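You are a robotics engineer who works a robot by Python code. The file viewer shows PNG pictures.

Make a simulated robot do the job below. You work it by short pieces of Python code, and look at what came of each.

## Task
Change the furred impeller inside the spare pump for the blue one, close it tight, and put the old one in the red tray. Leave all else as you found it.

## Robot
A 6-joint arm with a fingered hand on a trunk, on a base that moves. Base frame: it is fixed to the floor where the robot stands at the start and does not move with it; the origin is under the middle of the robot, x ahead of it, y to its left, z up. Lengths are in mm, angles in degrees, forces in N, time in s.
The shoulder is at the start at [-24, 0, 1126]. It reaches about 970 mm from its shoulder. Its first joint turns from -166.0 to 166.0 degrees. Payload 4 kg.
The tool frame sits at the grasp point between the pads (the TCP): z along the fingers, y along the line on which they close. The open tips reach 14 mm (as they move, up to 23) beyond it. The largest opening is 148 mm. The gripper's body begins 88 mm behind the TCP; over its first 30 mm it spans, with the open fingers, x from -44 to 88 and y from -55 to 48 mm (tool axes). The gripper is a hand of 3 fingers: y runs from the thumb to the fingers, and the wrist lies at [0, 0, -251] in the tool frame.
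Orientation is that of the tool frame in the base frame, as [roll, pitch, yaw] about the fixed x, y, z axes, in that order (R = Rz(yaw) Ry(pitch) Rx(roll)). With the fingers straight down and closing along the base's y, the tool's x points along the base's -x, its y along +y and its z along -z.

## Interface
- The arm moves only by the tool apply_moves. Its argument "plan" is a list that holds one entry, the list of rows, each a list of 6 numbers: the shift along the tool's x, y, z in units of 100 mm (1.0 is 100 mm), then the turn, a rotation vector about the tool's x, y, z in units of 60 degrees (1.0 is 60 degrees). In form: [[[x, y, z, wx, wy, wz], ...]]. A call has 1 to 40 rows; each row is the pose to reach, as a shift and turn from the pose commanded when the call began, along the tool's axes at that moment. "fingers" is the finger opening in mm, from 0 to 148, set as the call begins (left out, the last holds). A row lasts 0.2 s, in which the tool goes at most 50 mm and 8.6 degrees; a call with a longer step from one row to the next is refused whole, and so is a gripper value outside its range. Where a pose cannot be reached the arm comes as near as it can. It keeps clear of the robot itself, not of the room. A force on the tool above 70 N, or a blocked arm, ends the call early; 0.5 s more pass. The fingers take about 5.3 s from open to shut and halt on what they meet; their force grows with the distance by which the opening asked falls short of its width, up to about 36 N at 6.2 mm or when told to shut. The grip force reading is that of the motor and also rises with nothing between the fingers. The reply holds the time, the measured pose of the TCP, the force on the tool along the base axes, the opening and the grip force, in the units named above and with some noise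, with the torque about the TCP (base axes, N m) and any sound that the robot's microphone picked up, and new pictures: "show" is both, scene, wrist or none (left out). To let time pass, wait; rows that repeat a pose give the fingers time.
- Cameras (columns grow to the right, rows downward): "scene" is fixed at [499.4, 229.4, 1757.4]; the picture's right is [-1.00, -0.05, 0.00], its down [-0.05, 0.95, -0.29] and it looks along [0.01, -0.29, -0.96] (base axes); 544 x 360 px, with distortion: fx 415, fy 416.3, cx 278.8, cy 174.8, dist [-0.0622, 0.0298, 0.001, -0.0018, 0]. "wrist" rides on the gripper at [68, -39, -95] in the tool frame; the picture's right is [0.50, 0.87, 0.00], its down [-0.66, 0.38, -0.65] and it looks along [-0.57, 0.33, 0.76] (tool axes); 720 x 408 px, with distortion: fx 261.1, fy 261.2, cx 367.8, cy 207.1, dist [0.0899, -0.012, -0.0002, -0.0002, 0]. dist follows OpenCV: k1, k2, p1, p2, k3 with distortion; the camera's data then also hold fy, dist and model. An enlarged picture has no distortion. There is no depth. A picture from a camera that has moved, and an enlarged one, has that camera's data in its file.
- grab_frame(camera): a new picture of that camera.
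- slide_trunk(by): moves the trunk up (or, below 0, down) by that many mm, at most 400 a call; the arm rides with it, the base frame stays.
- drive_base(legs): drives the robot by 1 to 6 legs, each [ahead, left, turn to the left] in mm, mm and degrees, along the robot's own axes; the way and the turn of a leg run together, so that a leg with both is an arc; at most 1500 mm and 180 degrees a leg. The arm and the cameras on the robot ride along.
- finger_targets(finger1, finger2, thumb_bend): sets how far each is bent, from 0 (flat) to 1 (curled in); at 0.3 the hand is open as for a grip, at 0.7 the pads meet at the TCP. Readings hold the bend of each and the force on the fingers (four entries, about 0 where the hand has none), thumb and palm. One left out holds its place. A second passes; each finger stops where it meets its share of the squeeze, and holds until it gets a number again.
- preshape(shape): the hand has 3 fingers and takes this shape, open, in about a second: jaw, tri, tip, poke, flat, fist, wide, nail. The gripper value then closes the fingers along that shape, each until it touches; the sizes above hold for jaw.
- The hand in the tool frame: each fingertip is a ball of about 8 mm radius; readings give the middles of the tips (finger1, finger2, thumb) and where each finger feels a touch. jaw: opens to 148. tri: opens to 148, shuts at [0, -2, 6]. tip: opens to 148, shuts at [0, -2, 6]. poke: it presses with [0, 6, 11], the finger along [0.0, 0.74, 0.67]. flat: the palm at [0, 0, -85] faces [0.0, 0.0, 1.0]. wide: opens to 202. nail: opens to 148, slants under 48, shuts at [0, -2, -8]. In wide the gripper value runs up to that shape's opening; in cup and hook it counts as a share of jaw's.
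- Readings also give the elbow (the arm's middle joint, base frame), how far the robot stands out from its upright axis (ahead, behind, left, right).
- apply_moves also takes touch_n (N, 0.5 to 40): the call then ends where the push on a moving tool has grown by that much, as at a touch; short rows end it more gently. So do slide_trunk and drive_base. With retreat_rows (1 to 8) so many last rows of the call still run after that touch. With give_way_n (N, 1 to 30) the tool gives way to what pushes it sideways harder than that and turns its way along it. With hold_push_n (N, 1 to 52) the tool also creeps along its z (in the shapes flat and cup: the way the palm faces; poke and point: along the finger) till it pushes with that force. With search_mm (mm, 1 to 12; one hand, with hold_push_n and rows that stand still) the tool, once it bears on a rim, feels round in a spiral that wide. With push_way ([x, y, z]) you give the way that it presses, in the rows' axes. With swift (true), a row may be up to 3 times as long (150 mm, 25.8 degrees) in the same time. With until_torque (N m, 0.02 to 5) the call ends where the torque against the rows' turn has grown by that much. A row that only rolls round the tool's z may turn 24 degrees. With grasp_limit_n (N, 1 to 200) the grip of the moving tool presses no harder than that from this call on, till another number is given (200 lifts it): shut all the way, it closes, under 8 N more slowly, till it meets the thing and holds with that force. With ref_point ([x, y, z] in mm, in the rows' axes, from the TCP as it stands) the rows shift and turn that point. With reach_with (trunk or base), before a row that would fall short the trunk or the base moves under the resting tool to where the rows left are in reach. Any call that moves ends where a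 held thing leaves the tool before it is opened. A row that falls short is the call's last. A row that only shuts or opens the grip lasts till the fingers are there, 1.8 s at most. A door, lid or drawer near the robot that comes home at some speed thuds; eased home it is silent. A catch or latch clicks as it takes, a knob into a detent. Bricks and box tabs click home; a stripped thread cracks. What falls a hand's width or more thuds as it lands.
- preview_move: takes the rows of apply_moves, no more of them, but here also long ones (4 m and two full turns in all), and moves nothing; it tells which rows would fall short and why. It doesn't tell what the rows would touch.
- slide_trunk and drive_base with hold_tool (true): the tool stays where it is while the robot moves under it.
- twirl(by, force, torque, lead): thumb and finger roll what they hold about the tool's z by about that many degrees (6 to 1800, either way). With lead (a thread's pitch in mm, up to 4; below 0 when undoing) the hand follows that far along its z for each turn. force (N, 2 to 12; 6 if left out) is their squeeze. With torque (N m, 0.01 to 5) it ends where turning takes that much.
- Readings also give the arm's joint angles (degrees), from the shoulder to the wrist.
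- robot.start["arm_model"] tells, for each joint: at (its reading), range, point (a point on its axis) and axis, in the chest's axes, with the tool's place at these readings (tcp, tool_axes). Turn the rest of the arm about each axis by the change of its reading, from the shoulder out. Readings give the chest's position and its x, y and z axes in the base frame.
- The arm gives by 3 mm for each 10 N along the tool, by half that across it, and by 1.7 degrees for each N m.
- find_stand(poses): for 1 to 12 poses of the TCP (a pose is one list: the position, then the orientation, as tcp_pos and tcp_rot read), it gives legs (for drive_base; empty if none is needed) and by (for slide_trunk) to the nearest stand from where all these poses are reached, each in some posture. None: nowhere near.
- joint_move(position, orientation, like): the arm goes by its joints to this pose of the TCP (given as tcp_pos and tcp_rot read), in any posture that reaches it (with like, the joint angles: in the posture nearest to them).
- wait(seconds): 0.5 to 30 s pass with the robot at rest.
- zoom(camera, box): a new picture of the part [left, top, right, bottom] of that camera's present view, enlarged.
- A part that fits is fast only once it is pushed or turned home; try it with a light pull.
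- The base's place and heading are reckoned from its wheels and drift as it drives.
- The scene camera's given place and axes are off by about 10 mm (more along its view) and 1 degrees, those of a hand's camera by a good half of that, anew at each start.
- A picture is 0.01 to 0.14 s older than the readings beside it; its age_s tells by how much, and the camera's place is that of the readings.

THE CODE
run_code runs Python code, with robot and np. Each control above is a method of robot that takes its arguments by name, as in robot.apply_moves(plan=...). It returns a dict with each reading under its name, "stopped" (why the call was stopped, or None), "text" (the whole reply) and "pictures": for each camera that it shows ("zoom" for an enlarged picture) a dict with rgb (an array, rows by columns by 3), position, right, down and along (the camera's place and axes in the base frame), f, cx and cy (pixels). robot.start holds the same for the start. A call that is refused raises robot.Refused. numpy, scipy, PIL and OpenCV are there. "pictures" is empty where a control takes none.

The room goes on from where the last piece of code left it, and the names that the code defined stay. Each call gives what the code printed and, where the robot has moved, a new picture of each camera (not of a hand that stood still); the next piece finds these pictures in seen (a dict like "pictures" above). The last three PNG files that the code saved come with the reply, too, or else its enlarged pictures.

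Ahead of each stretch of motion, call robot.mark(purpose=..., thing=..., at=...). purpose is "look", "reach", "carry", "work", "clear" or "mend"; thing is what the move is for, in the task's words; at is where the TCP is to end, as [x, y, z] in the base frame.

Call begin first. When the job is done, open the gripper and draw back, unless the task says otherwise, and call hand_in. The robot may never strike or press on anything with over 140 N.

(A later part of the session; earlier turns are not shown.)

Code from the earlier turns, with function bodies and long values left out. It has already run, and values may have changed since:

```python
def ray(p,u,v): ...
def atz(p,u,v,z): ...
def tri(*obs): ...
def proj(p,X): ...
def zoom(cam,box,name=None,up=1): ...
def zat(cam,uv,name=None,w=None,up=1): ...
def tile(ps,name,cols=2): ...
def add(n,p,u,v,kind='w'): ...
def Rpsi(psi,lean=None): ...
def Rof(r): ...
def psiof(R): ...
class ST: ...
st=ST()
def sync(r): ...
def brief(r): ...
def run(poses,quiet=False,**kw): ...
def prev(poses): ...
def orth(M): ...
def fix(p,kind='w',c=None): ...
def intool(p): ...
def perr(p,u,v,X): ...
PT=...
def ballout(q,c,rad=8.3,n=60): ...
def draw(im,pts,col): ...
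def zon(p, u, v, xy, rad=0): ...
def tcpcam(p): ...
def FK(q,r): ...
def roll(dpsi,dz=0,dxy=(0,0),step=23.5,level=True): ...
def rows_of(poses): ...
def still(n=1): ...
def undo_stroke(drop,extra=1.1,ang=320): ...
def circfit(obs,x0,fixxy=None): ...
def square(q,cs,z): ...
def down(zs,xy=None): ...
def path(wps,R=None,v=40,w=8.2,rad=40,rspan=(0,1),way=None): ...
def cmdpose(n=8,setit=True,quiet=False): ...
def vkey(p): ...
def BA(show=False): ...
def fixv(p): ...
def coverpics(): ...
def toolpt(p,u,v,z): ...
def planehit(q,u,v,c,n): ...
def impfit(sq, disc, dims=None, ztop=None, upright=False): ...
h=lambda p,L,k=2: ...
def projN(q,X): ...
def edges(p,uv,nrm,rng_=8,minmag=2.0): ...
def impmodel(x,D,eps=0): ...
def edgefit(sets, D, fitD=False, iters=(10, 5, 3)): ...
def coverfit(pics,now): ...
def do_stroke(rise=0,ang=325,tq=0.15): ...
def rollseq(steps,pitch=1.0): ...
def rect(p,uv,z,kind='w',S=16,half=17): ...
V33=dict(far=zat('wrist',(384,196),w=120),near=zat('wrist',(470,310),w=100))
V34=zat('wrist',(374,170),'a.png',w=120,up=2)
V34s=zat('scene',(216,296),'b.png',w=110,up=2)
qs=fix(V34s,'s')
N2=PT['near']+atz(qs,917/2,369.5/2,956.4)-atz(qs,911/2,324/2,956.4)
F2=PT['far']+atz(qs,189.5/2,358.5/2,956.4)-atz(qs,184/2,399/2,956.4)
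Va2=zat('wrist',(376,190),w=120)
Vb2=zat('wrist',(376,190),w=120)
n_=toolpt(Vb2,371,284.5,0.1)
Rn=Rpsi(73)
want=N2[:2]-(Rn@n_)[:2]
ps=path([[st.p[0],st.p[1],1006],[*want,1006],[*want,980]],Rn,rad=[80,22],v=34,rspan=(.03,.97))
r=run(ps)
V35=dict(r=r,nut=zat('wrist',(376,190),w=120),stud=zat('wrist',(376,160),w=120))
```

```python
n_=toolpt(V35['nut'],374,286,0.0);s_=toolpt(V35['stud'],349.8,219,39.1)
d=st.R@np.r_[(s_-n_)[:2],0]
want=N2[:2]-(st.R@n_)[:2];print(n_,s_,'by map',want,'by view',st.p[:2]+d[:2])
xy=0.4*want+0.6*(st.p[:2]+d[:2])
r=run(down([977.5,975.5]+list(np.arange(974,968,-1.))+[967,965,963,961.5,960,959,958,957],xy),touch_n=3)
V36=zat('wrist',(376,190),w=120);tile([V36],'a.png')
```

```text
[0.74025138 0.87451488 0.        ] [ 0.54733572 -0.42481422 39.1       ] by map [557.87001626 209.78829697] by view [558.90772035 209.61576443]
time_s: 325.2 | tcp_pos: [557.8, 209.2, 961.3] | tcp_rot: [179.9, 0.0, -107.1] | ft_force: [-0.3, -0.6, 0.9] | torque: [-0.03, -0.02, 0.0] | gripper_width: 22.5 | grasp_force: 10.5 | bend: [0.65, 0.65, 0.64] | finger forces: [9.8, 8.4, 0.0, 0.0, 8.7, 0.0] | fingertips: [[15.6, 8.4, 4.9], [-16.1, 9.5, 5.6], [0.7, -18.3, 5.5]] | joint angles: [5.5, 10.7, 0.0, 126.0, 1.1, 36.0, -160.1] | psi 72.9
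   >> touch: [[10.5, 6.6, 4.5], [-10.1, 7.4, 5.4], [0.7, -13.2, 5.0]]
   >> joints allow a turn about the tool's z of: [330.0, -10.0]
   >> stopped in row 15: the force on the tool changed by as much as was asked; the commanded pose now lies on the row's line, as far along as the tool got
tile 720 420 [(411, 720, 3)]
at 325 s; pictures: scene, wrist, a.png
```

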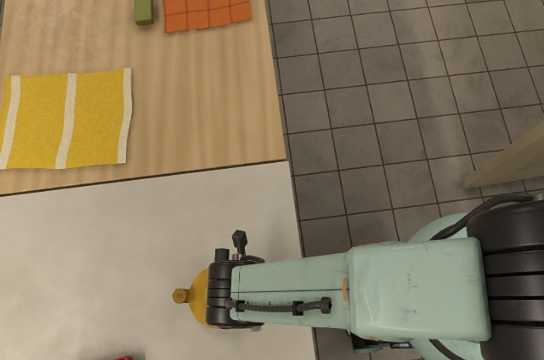

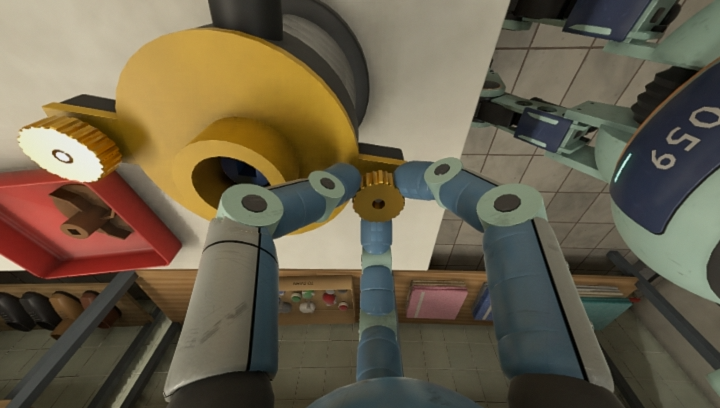

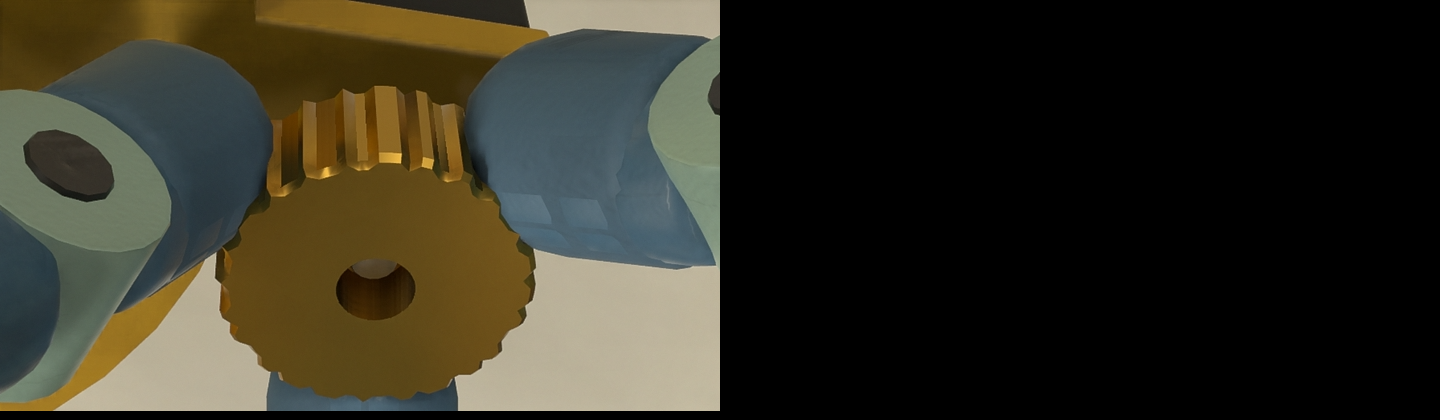

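```python
cmdpose()
robot.mark(purpose='work',thing='near cover nut of the spare pump',at=[556.9,209.2,958])
r=run(roll(-325,dz=-1.2,dxy=np.array([556.9,209.1])-st.p[:2]),until_torque=0.2)
ims=[zat('wrist',(376,190),w=120)]
if not r['stopped']:
    rise=max(0,(958.4-(st.p[2]-2.71))/3)
    for i in range(3):
        if do_stroke(rise) is None: break
tile(ims[::2],'a.png')
```

```text
cmd [558.38 209.72 960.49] [ 1.7999e+02  1.0000e-02 -1.0700e+02] rms 0.27 8
time_s: 328.9 | tcp_pos: [556.4, 209.3, 960.4] | tcp_rot: [180.0, 0.0, -72.3] | ft_force: [0.9, 3.1, 3.2] | torque: [0.05, -0.02, 0.03] | gripper_width: 22.3 | grasp_force: 11.8 | bend: [0.65, 0.65, 0.64] | finger forces: [10.6, 11.3, 0.0, 0.0, 12.2, 0.0] | fingertips: [[16.5, 8.3, 4.8], [-15.2, 8.5, 6.2], [0.7, -18.3, 5.5]] | joint angles: [5.6, 10.6, 0.0, 126.3, 1.3, 35.6, 164.8] | psi 107.7
   >> touch: [[11.2, 6.3, 5.2], [-10.4, 6.4, 5.1], [1.5, -12.5, 5.5]]
   >> joints allow a turn about the tool's z of: [10.0, -330.0]
339.1 [557.4, 208.8, 958.7] 959.0 open [-0.9, 0.5, -0.6] [0.0, 0.0, 0.0, 0.1, 0.0, 0.0] end [-0.5, -0.3, 0.2] [0.02, 0.02, 0.0] 22.4 164.4 None []
349.0 [555.8, 209.0, 958.4] 958.7 open [-0.2, 0.0, 0.4] [0.1, 0.0, 0.1, 0.1, 0.1, 0.0] end [-3.3, 0.0, -0.2] [-0.02, 0.03, 0.03] 20.6 163.8 None []
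357.8 [557.3, 208.6, 956.6] 958.4 open [-0.1, -0.2, 0.8] [0.0, 0.0, 0.0, 0.0, 0.0, 0.0] end [-0.5, -3.1, 0.1] [0.03, -0.04, 0.04] 23.0 164.2 None []
tile 720 420 [(411, 720, 3), (411, 720, 3), (411, 720, 3), (411, 720, 3)]
at 358 s; pictures: scene, wrist, a.png
```

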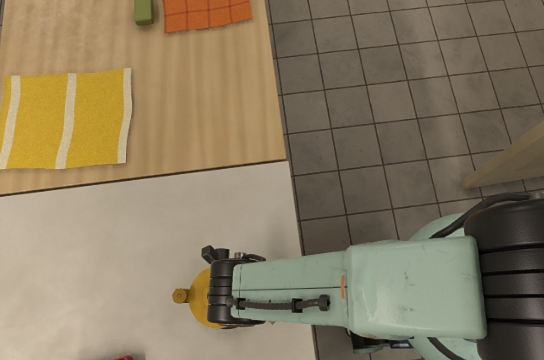

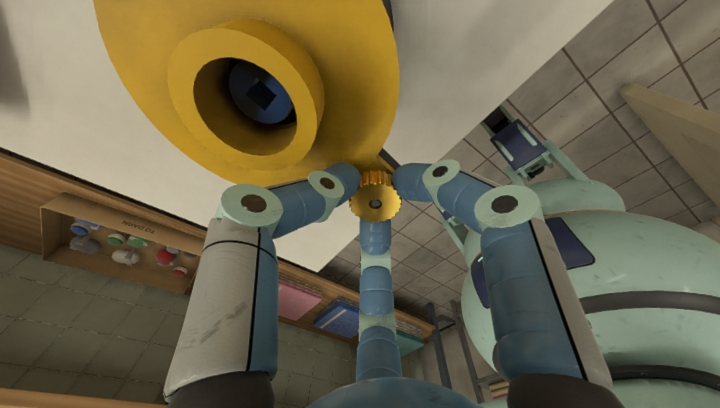

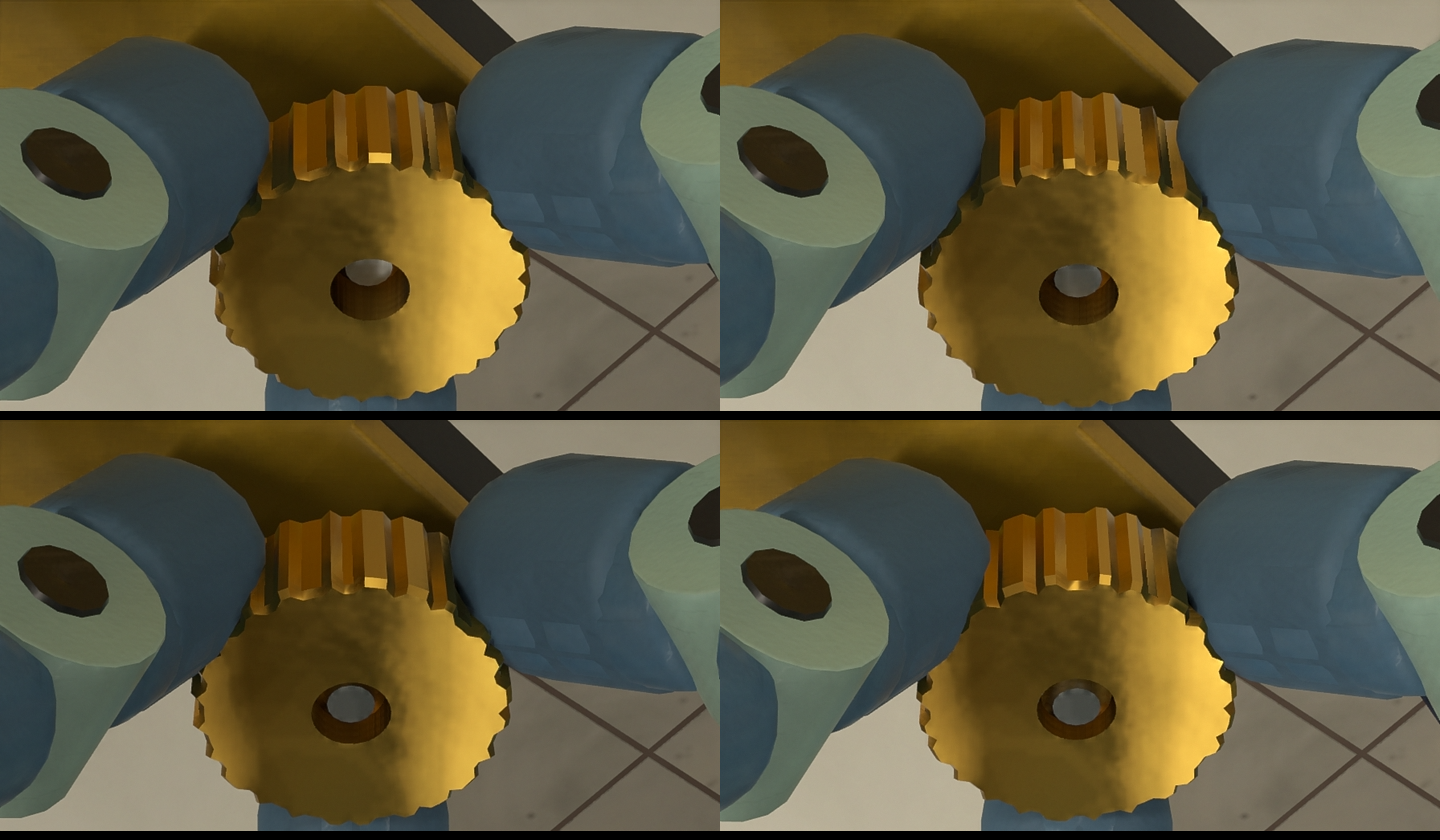

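```python
r=run(still()+roll(315,dz=0.6),fingers=37,until_torque=0.4,quiet=True)
assert not r['stopped']
r=run(still(),fingers=0,grasp_limit_n=26)
ims=[zat('wrist',(376,190),w=120)]
r=run(rollseq([12,22,22,22,22,22,20,16,12,8]+[5]*26),until_torque=0.26)
V37=zat('wrist',(378,194),'b.png',w=120,up=2)
```

```text
time_s: 363.6 | tcp_pos: [557.3, 209.5, 956.8] | tcp_rot: [-179.9, -0.1, -117.1] | ft_force: [1.2, 2.0, 0.0] | torque: [0.05, -0.02, -0.02] | gripper_width: 23.8 | grasp_force: 23.5 | bend: [0.65, 0.65, 0.64] | finger forces: [15.3, 15.7, 0.0, 0.0, 14.5, 0.0] | fingertips: [[14.6, 8.0, 5.7], [-15.9, 8.3, 5.0], [0.3, -17.6, 5.4]] | joint angles: [5.6, 10.8, 0.0, 126.4, 1.2, 35.2, -150.4] | psi 62.9
   >> mean force: [0.08, 0.86, -0.01]
   >> touch: [[11.6, 5.9, 5.2], [-11.1, 6.9, 4.9], [1.0, -12.9, 4.7]]
   >> joints allow a turn about the tool's z of: [320.0, -20.0]
time_s: 371.8 | tcp_pos: [559.7, 210.0, 957.2] | tcp_rot: [180.0, 0.2, -27.2] | ft_force: [2.8, 0.4, 0.5] | torque: [-0.02, 0.08, 0.27] | gripper_width: 22.6 | grasp_force: 26.0 | bend: [0.67, 0.65, 0.64] | finger forces: [24.8, 29.0, 0.1, 0.1, 20.9, 0.0] | fingertips: [[15.2, 4.5, 4.2], [-13.7, 12.5, 5.8], [-0.6, -15.9, 4.9]] | joint angles: [5.6, 11.1, 0.0, 126.1, 1.4, 35.3, 119.5] | psi 152.8
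   >> touch: [[11.1, 4.7, 3.2], [-10.9, 9.4, 6.6], [-0.1, -12.5, 3.8]]
   >> joints allow a turn about the tool's z of: [50.0, -290.0]
   >> stopped in row 29: the torque grew by the amount asked; the commanded pose is now the measured one
at 372 s; pictures: scene, wrist, b.png
```

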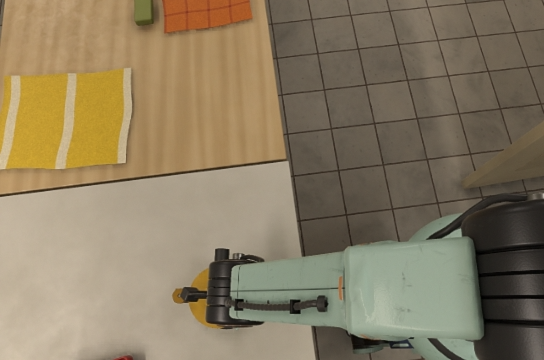

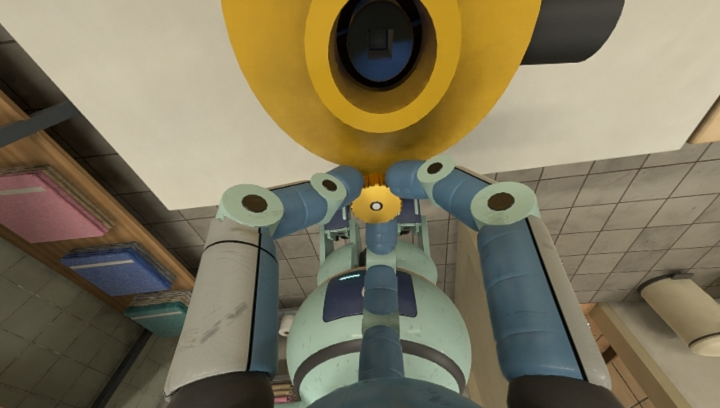

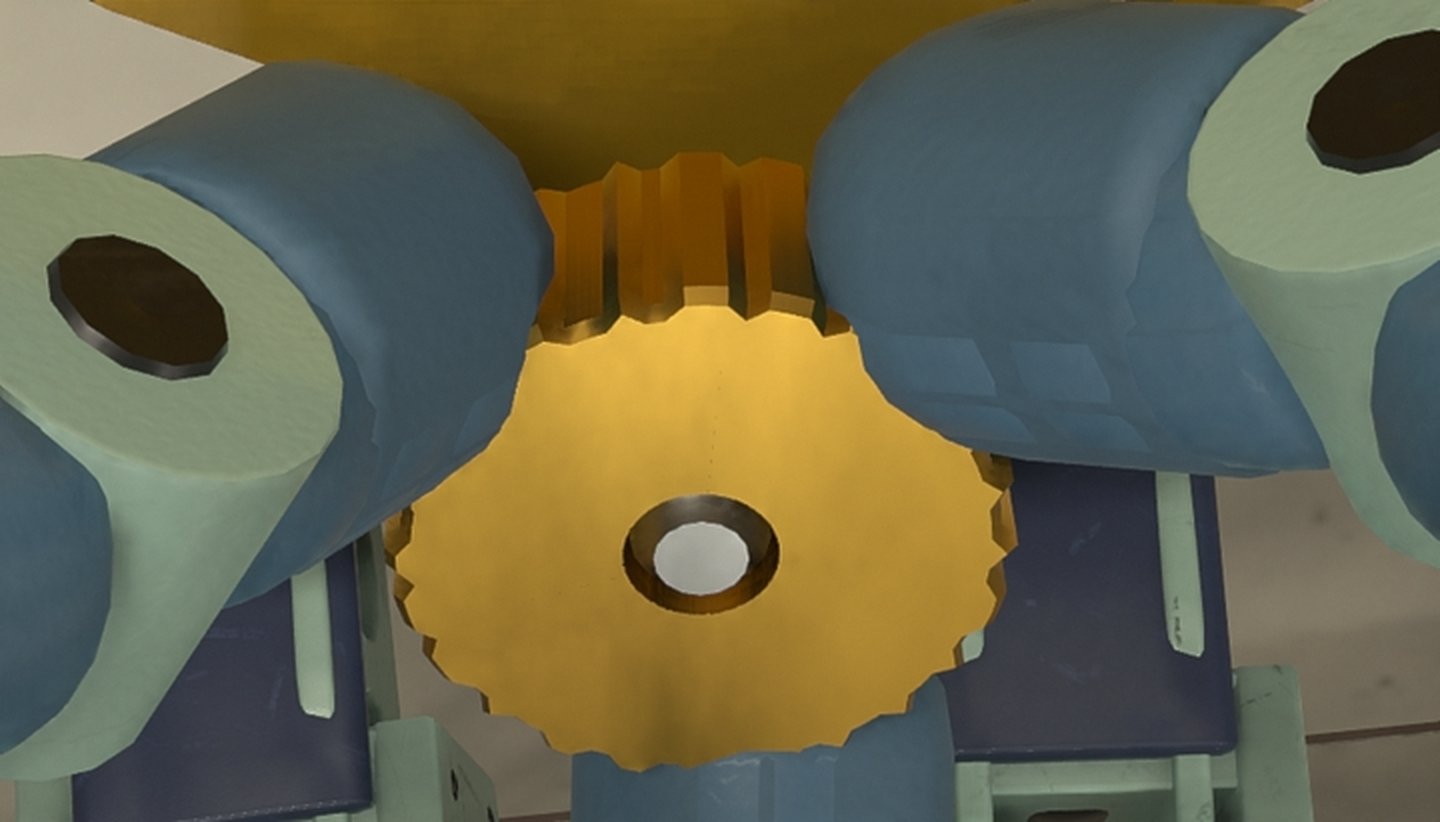

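```python
cmdpose()
r=run(rollseq([2,2,2,1.5]),until_torque=0.1,grasp_limit_n=32)
V38=zat('wrist',(378,194),w=120)
cmdpose()
robot.mark(purpose='clear',thing='spare pump',at=[540,40,1120])
r=run([(st.p+[0,0,0.8],st.R)],fingers=44)
r=run(path([st.p+[0,0,90],[540,40,1120]],Rpsi(-110),rad=55,rspan=(.12,1),way=1),fingers=80)
V39=zat('scene',(216,296),'b.png',w=130,up=2)
tile([V38],'a.png')
```

```text
cmd [557.99 209.35 957.39] [-1.7979e+02 -8.0000e-02 -2.7250e+01] rms 0.26 8
time_s: 373.1 | tcp_pos: [558.8, 209.0, 958.2] | tcp_rot: [179.9, 0.2, -34.2] | ft_force: [5.1, 0.1, 0.4] | torque: [0.0, 0.11, 0.39] | gripper_width: 23.0 | grasp_force: 31.4 | bend: [0.67, 0.64, 0.64] | finger forces: [29.4, 35.3, 0.1, 0.0, 26.5, 0.0] | fingertips: [[14.3, 6.1, 4.2], [-14.9, 10.8, 6.3], [-0.6, -15.9, 4.9]] | joint angles: [5.7, 11.2, 0.0, 126.0, 1.3, 35.4, 126.6] | psi 145.8
   >> touch: [[10.1, 4.8, 3.6], [-11.7, 8.8, 5.9], [-0.8, -12.0, 3.8]]
   >> joints allow a turn about the tool's z of: [40.0, -300.0]
cmd [557.96 209.26 957.67] [-1.7983e+02 -5.0000e-02 -3.4730e+01] rms 0.25 8
time_s: 374.8 | tcp_pos: [557.3, 208.9, 957.3] | tcp_rot: [-179.8, -0.2, -34.7] | ft_force: [0.5, 0.6, 0.8] | torque: [0.05, 0.0, 0.0] | gripper_width: 45.5 | grasp_force: 0.0 | bend: [0.58, 0.58, 0.57] | finger forces: [0.0, 0.0, 0.0, 0.0, 0.0, 0.0] | fingertips: [[26.4, 16.1, 6.1], [-25.8, 14.9, 5.6], [-0.5, -30.2, 6.5]] | joint angles: [5.6, 10.7, 0.0, 126.6, 1.3, 34.9, 127.1] | psi 145.3
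   >> joints allow a turn about the tool's z of: [40.0, -300.0]
time_s: 378.6 | tcp_pos: [539.9, 39.8, 1118.7] | tcp_rot: [-179.9, 0.0, 70.2] | ft_force: [-0.5, 0.0, 0.0] | torque: [0.02, 0.0, 0.0] | gripper_width: 79.9 | grasp_force: 0.1 | bend: [0.48, 0.48, 0.48] | finger forces: [0.0, 0.0, 0.0, 0.0, 0.0, 0.0] | fingertips: [[41.7, 23.9, 6.0], [-42.0, 23.7, 5.9], [-0.8, -48.4, 5.2]] | joint angles: [33.5, -1.3, 0.0, 112.4, 4.6, 62.8, -6.5] | psi -109.8
   >> joints allow a turn about the tool's z of: [170.0, -160.0]
tile 720 420 [(411, 720, 3)]
at 379 s; pictures: scene, wrist, b.png, a.png
```

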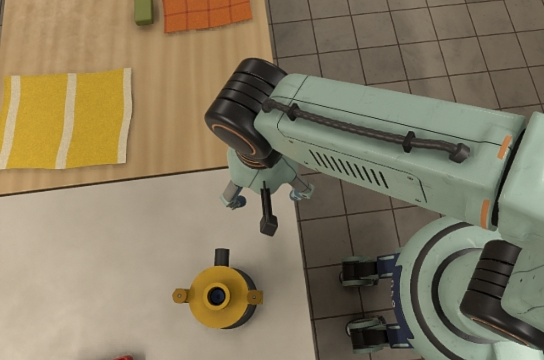

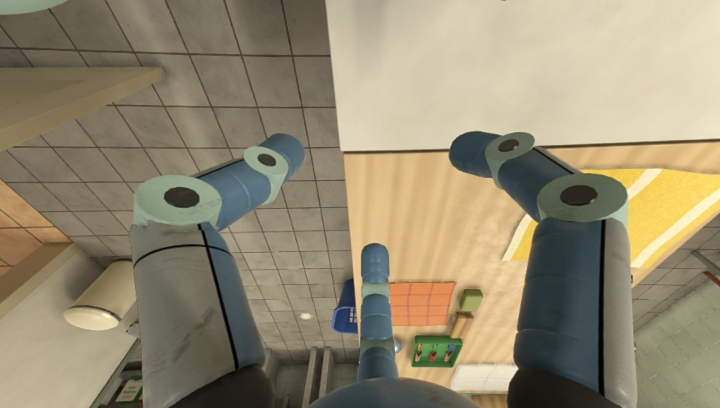

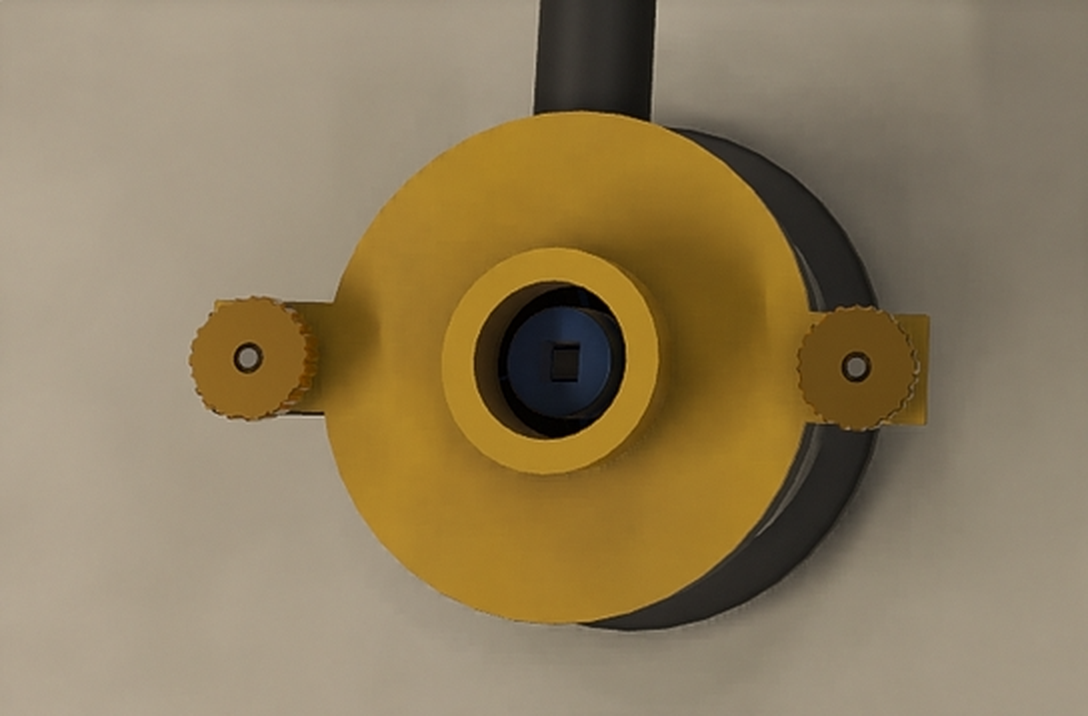

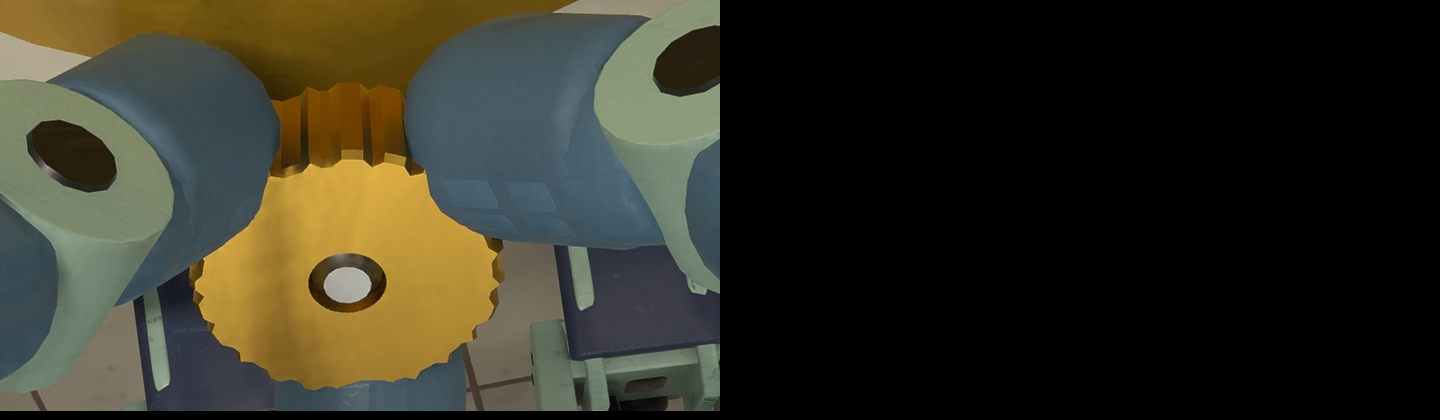

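Request:
hand_in()

```text
Handed in.
```

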